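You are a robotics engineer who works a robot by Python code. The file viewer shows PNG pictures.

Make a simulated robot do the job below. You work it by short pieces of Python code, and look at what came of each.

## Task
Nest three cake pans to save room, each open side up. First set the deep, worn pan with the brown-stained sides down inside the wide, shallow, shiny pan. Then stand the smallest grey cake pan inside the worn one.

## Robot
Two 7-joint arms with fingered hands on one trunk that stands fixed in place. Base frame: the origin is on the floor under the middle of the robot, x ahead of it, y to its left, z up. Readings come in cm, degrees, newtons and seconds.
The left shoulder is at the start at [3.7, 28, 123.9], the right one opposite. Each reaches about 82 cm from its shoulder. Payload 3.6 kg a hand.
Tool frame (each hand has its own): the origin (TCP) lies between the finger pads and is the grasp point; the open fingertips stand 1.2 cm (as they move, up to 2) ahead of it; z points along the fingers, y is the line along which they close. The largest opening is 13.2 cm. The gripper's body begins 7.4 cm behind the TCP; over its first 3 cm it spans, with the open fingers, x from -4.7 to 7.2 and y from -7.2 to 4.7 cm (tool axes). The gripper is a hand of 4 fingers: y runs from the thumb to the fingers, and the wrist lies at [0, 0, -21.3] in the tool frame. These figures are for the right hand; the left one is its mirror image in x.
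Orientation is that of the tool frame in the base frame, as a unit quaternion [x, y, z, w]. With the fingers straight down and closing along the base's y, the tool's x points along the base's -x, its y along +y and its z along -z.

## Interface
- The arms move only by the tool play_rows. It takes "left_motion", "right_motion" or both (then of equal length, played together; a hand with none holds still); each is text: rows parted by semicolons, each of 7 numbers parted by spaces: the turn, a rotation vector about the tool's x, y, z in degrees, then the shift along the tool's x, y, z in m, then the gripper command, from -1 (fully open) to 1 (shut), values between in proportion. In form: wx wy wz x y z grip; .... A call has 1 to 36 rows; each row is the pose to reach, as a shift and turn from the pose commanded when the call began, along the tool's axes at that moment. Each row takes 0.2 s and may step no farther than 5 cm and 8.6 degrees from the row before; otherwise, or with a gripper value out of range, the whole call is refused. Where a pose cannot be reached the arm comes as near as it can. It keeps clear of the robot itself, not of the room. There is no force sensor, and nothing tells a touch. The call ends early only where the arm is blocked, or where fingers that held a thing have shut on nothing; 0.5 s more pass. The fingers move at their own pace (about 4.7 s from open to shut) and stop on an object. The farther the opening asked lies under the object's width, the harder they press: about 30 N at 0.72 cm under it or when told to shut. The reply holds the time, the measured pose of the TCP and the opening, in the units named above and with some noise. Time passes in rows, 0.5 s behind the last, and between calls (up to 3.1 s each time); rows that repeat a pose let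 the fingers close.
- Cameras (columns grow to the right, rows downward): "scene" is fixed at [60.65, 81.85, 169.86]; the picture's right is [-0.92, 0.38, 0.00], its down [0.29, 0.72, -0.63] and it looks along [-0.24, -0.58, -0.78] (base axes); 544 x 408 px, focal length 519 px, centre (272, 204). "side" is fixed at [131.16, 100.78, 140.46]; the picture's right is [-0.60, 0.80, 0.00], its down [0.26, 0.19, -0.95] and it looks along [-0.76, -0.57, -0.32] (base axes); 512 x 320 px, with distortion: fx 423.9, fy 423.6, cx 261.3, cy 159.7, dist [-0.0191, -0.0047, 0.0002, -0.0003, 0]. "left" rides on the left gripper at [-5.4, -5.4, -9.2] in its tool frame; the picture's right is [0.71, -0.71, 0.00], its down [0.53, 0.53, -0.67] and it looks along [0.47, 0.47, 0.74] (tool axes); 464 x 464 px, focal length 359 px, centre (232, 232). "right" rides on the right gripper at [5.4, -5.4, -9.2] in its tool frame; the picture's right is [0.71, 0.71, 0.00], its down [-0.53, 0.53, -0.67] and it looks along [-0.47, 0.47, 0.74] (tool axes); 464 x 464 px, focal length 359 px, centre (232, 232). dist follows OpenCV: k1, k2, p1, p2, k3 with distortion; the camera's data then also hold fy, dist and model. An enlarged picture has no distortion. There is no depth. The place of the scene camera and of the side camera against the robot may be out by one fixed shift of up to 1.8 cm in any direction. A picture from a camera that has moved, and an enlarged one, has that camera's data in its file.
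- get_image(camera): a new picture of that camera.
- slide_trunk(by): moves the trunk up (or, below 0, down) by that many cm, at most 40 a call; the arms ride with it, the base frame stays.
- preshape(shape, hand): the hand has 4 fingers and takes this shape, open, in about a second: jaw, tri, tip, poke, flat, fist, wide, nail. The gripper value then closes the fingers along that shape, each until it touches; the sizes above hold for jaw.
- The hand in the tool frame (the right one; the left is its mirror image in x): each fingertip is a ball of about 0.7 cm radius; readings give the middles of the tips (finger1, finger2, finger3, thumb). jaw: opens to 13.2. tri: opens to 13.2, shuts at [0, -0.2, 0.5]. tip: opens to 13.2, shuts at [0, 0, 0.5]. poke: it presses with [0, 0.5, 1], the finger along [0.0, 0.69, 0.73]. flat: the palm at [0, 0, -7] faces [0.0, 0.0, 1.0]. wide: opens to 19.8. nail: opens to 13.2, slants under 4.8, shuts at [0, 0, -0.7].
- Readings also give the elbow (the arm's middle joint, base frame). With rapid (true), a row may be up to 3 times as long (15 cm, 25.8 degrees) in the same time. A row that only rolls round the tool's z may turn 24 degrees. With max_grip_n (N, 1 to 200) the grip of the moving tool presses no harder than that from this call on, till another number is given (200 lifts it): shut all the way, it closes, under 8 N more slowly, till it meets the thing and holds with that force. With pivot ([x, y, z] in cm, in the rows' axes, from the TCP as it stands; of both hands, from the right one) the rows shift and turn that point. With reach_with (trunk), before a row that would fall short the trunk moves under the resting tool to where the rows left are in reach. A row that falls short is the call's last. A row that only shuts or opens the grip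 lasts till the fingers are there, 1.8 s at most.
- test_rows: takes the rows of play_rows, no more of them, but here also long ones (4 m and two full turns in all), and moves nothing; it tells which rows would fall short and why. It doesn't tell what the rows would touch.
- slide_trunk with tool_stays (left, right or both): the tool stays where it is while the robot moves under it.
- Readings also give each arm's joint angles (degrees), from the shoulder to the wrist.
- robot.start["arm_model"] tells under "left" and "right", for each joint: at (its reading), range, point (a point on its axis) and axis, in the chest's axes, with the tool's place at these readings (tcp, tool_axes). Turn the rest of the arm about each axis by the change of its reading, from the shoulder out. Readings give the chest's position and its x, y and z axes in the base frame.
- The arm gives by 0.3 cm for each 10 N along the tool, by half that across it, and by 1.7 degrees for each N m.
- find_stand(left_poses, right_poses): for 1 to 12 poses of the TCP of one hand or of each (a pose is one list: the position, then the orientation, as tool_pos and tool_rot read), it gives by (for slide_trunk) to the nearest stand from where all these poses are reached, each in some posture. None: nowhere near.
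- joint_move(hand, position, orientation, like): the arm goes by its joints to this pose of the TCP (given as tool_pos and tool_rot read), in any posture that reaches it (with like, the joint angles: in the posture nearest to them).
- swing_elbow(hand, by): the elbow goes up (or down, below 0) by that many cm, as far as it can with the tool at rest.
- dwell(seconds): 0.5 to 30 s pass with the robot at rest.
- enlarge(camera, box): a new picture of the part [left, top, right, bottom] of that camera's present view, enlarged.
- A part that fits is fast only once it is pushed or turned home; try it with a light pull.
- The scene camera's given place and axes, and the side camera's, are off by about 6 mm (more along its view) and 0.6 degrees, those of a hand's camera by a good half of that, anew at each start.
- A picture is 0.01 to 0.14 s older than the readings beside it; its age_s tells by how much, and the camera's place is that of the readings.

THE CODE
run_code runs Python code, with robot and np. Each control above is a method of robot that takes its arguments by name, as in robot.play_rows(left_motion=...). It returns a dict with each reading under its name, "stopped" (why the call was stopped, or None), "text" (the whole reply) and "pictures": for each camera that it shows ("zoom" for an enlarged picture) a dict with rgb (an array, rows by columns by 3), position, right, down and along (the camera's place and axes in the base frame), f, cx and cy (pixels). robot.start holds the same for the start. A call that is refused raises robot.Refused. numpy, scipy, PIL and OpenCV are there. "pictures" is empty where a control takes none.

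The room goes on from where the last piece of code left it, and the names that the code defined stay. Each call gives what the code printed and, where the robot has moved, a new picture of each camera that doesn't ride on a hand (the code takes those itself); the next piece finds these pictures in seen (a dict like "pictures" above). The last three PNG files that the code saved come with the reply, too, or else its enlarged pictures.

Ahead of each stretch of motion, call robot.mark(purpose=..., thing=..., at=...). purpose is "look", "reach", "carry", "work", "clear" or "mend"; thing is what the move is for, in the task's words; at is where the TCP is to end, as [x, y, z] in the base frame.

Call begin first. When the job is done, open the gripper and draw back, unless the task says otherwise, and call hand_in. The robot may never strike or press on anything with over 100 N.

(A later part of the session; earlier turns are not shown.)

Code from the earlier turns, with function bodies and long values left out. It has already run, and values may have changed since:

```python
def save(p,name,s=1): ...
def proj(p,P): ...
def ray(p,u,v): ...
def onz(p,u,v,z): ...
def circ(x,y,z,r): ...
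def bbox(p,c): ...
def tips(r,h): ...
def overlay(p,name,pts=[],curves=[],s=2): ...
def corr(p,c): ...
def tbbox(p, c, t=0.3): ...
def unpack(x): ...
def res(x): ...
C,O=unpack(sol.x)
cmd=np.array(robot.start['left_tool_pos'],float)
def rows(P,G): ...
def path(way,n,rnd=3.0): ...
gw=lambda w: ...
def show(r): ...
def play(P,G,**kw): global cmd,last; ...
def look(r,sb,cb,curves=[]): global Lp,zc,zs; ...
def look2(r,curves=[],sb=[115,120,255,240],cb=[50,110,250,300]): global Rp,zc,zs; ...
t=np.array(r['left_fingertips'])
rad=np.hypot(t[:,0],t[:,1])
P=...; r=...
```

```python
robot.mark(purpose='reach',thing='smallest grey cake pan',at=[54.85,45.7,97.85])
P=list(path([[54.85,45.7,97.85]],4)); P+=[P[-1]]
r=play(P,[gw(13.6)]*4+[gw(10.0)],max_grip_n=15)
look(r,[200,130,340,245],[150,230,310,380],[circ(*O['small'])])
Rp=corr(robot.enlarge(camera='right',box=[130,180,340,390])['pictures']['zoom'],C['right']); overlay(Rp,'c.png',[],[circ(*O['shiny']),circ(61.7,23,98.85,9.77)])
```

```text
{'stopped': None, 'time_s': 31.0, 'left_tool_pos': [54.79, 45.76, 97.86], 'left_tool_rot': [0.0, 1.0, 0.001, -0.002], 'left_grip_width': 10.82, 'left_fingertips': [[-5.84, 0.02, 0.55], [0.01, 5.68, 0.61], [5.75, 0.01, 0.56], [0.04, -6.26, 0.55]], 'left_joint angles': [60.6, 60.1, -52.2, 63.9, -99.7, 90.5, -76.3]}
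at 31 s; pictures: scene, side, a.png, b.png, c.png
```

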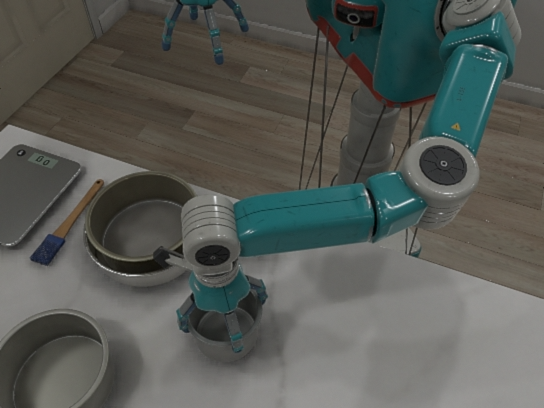

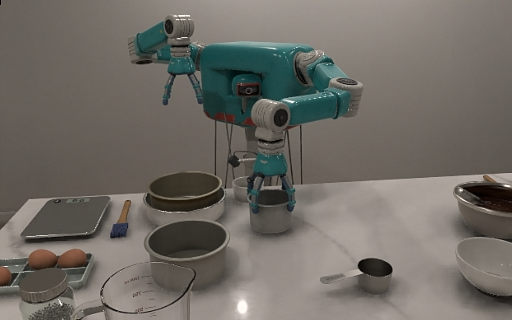

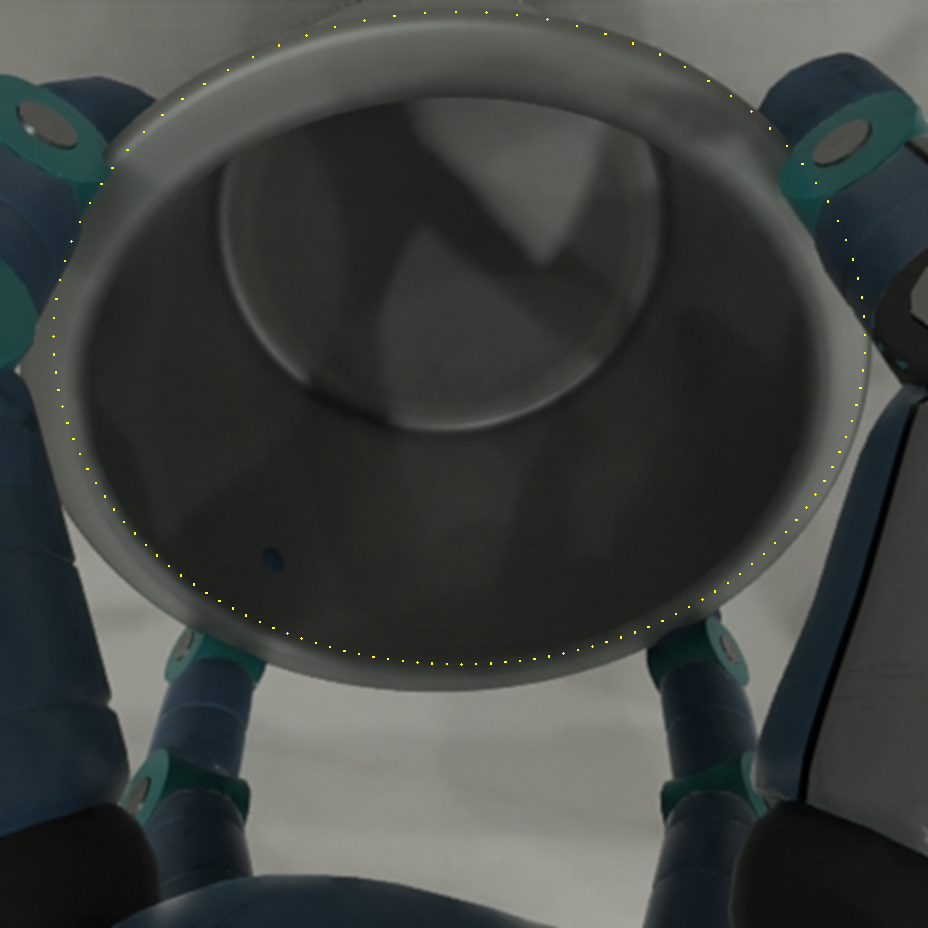

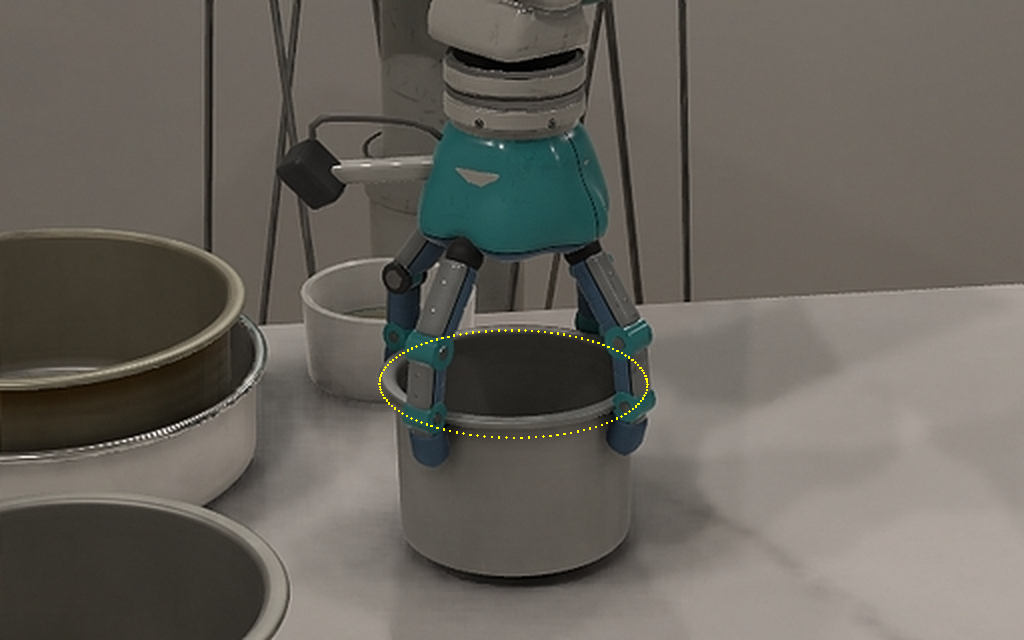

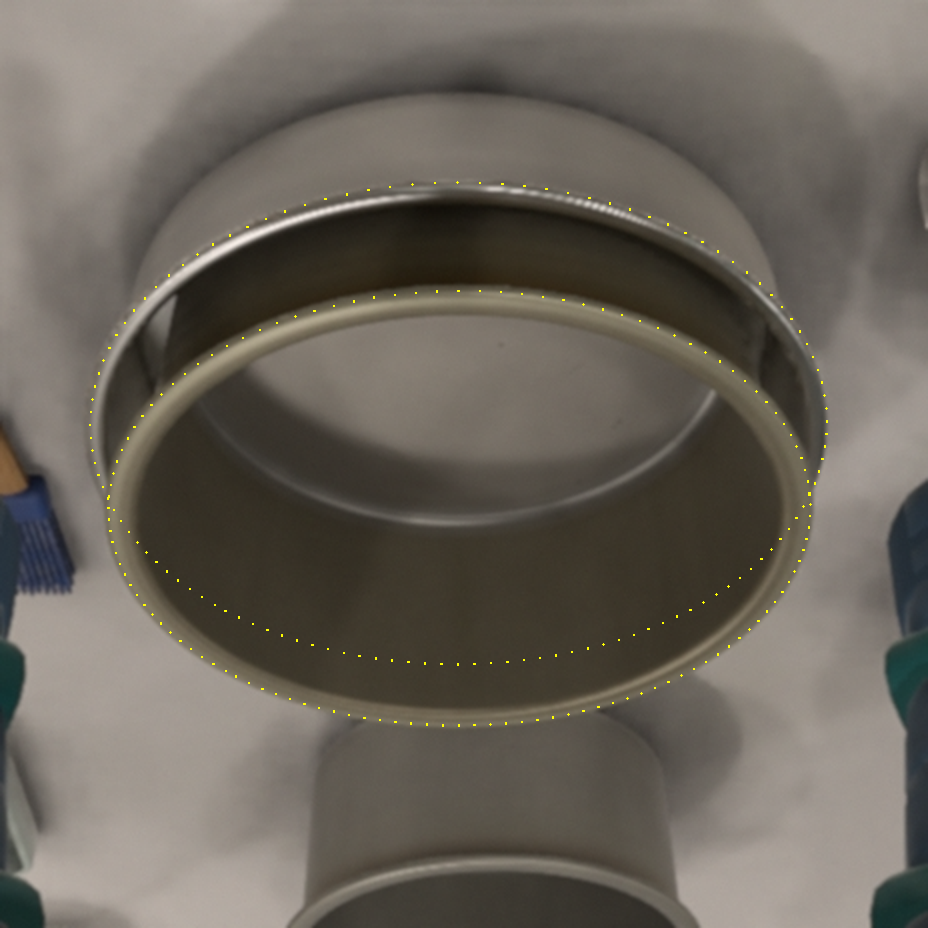

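```python
robot.mark(purpose='carry',thing='smallest grey cake pan',at=[61.7,23.15,98.55])
P=list(path([[54.85,45.7,108.0],[61.7,23.15,108.0],[61.7,23.15,98.55]],20,rnd=4))
r=play(P,gw(10.0))
look2(r,[circ(61.7,23,98.85,9.77),circ(61.7,23,99.3,5.85)])
```

```text
{'stopped': None, 'time_s': 35.5, 'left_tool_pos': [61.65, 23.1, 98.77], 'left_tool_rot': [0.0, 1.0, 0.001, -0.002], 'left_grip_width': 10.73, 'left_fingertips': [[-5.84, 0.02, 0.55], [0.01, 5.68, 0.61], [5.75, 0.01, 0.56], [0.04, -6.26, 0.55]], 'left_joint angles': [76.6, 29.7, -57.6, 44.1, -105.3, 91.8, -63.2]}
at 36 s; pictures: scene, side, a.png, b.png, c.png
```

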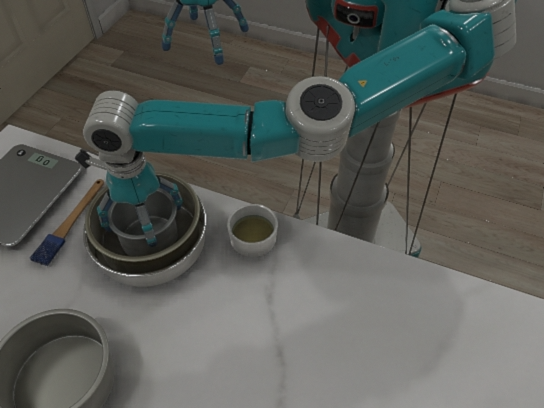

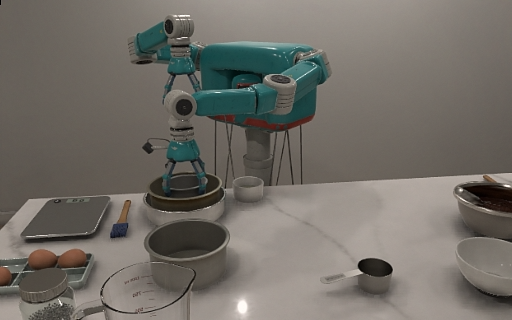

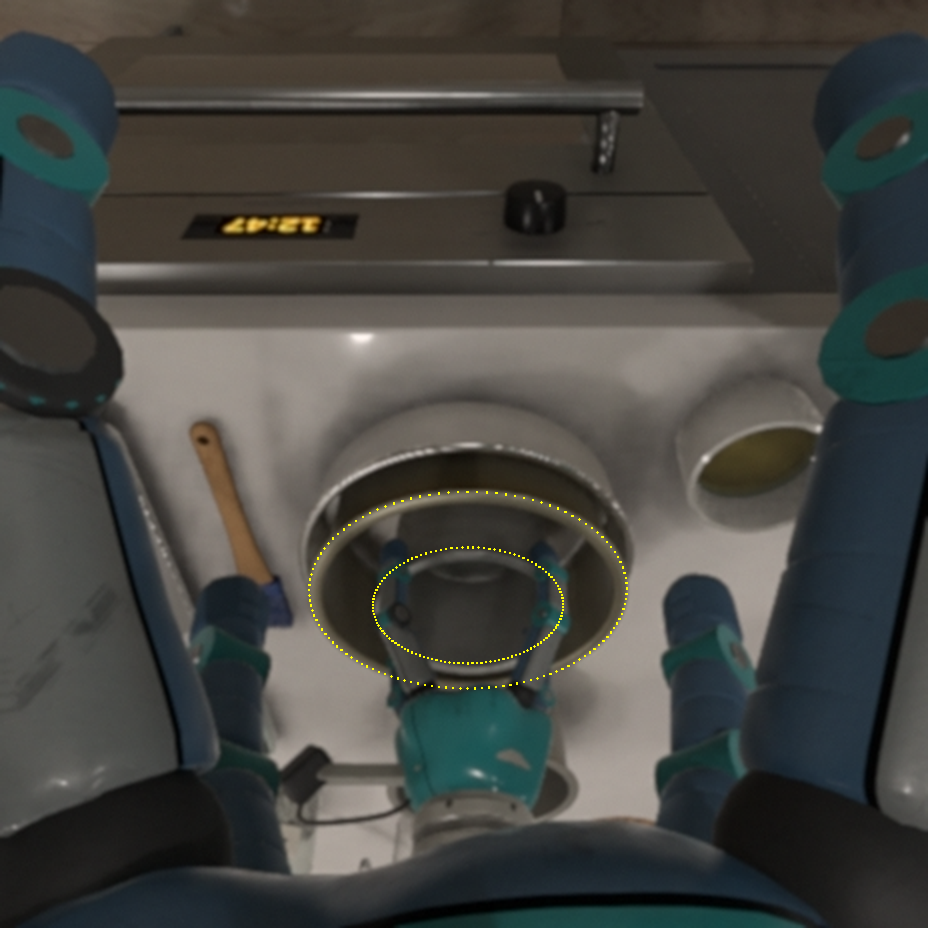

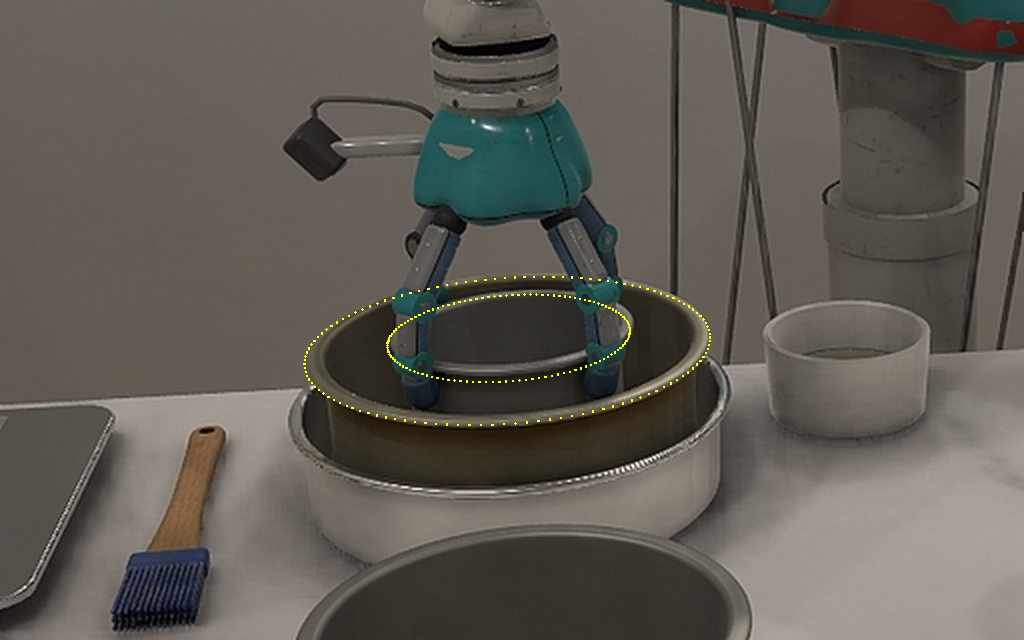

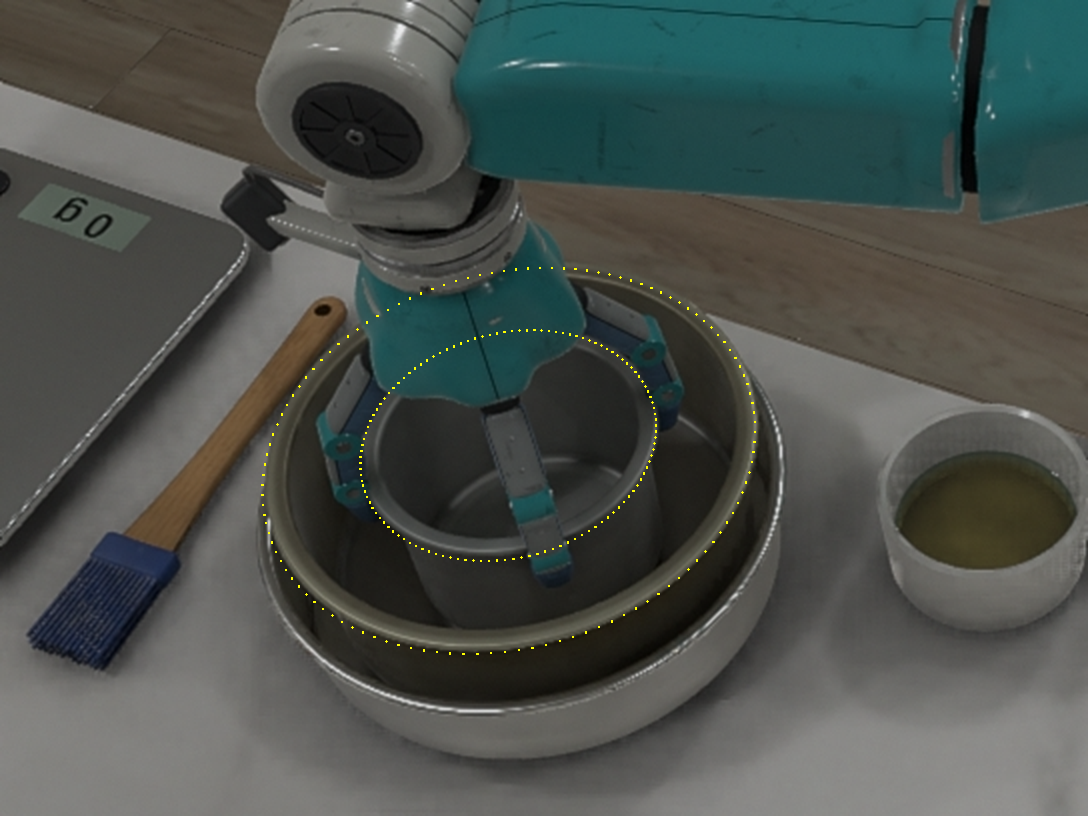

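```python
robot.mark(purpose='clear',thing='smallest grey cake pan',at=[52,34,112])
r=play([cmd.copy()],gw(13.3))
t=np.array(r['left_fingertips']); rad=np.hypot(t[:,0],t[:,1]); print(rad)
if rad.min()>6.95:
    P=path([[61.7,23.15,107],[52,34,112]],10,rnd=3)
    r=play(P,gw(13.3))
look2(r,[],sb=[125,150,275,245],cb=[60,140,290,310])
save(robot.enlarge(camera='right',box=[130,180,340,390])['pictures']['zoom'],'a.png',2)
```

```text
{'stopped': None, 'time_s': 36.8, 'left_tool_pos': [61.6, 23.12, 98.75], 'left_tool_rot': [0.0, 1.0, 0.001, -0.002], 'left_grip_width': 13.27, 'left_fingertips': [[-7.25, 0.01, 0.51], [-0.01, 7.34, 0.6], [7.32, -0.03, 0.51], [-0.02, -7.38, 0.45]], 'left_joint angles': [76.5, 29.8, -57.6, 44.4, -105.3, 91.8, -63.1]}
[7.2500069  7.34000681 7.32006148 7.3800271 ]
{'stopped': None, 'time_s': 39.3, 'left_tool_pos': [52.05, 33.97, 112.15], 'left_tool_rot': [0.0, 1.0, 0.001, -0.002], 'left_grip_width': 13.21, 'left_fingertips': [[-7.25, 0.01, 0.51], [-0.01, 7.34, 0.6], [7.32, -0.03, 0.51], [-0.02, -7.38, 0.45]], 'left_joint angles': [77.6, 62.2, -55.6, 82.4, -88.4, 103.5, -53.2]}
at 39 s; pictures: scene, side, b.png, c.png, a.png
```

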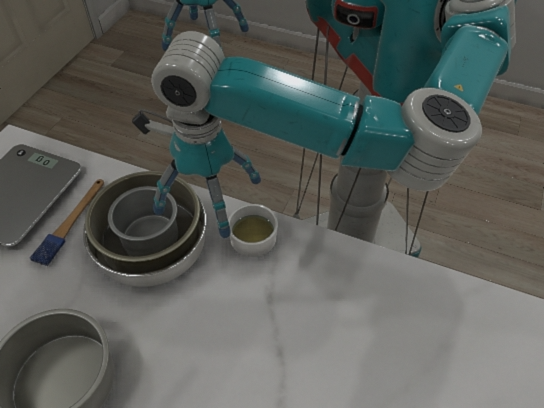

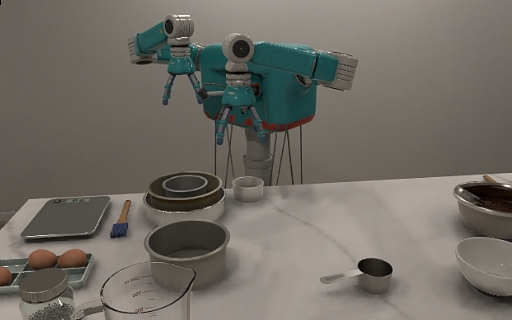

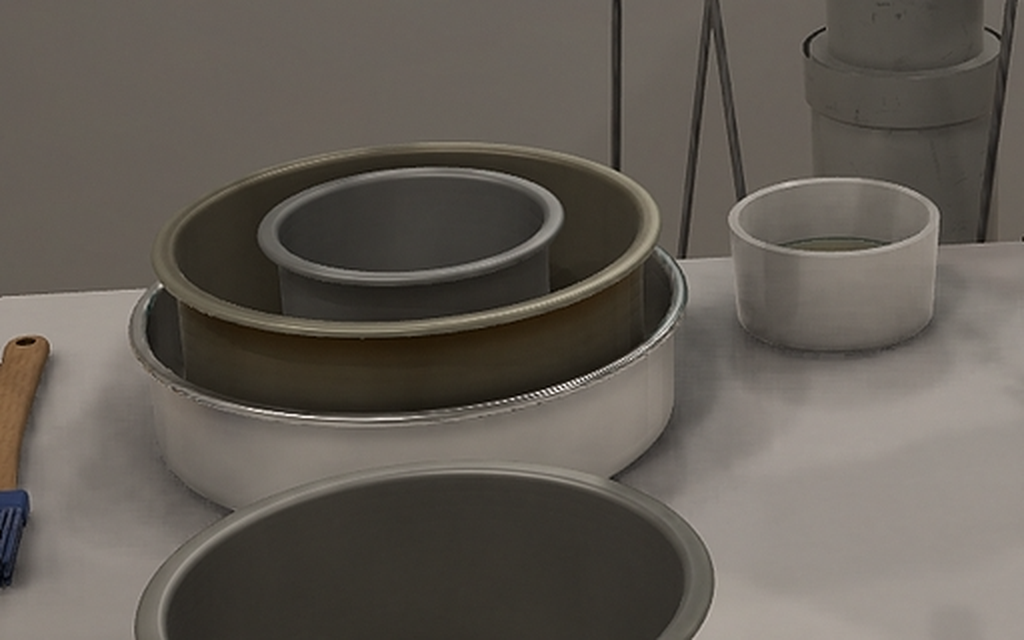

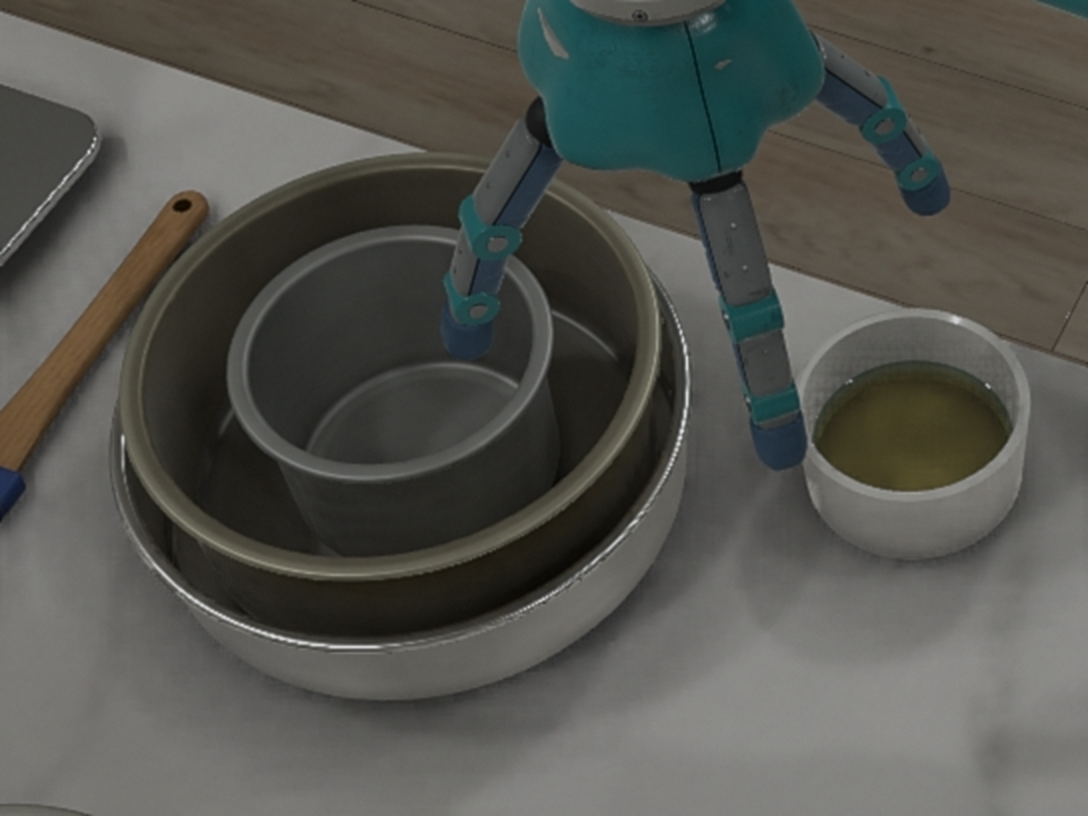

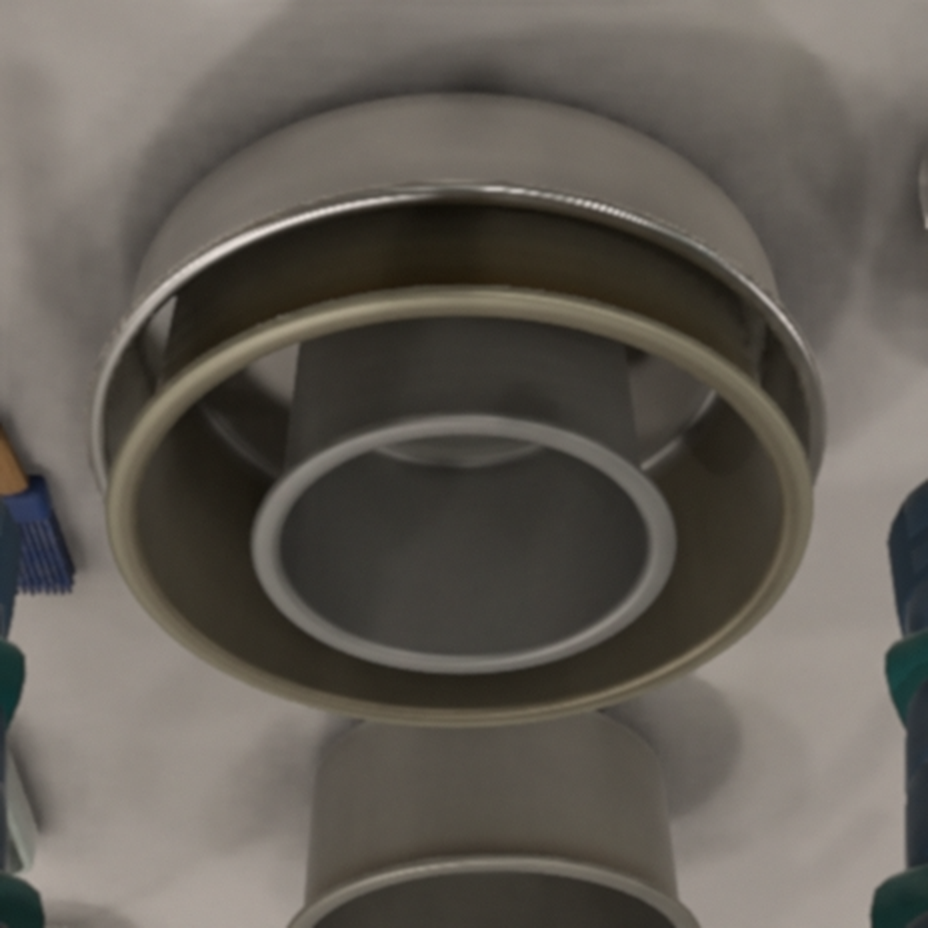

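Request:
hand_in()

```text
Handed in.
```

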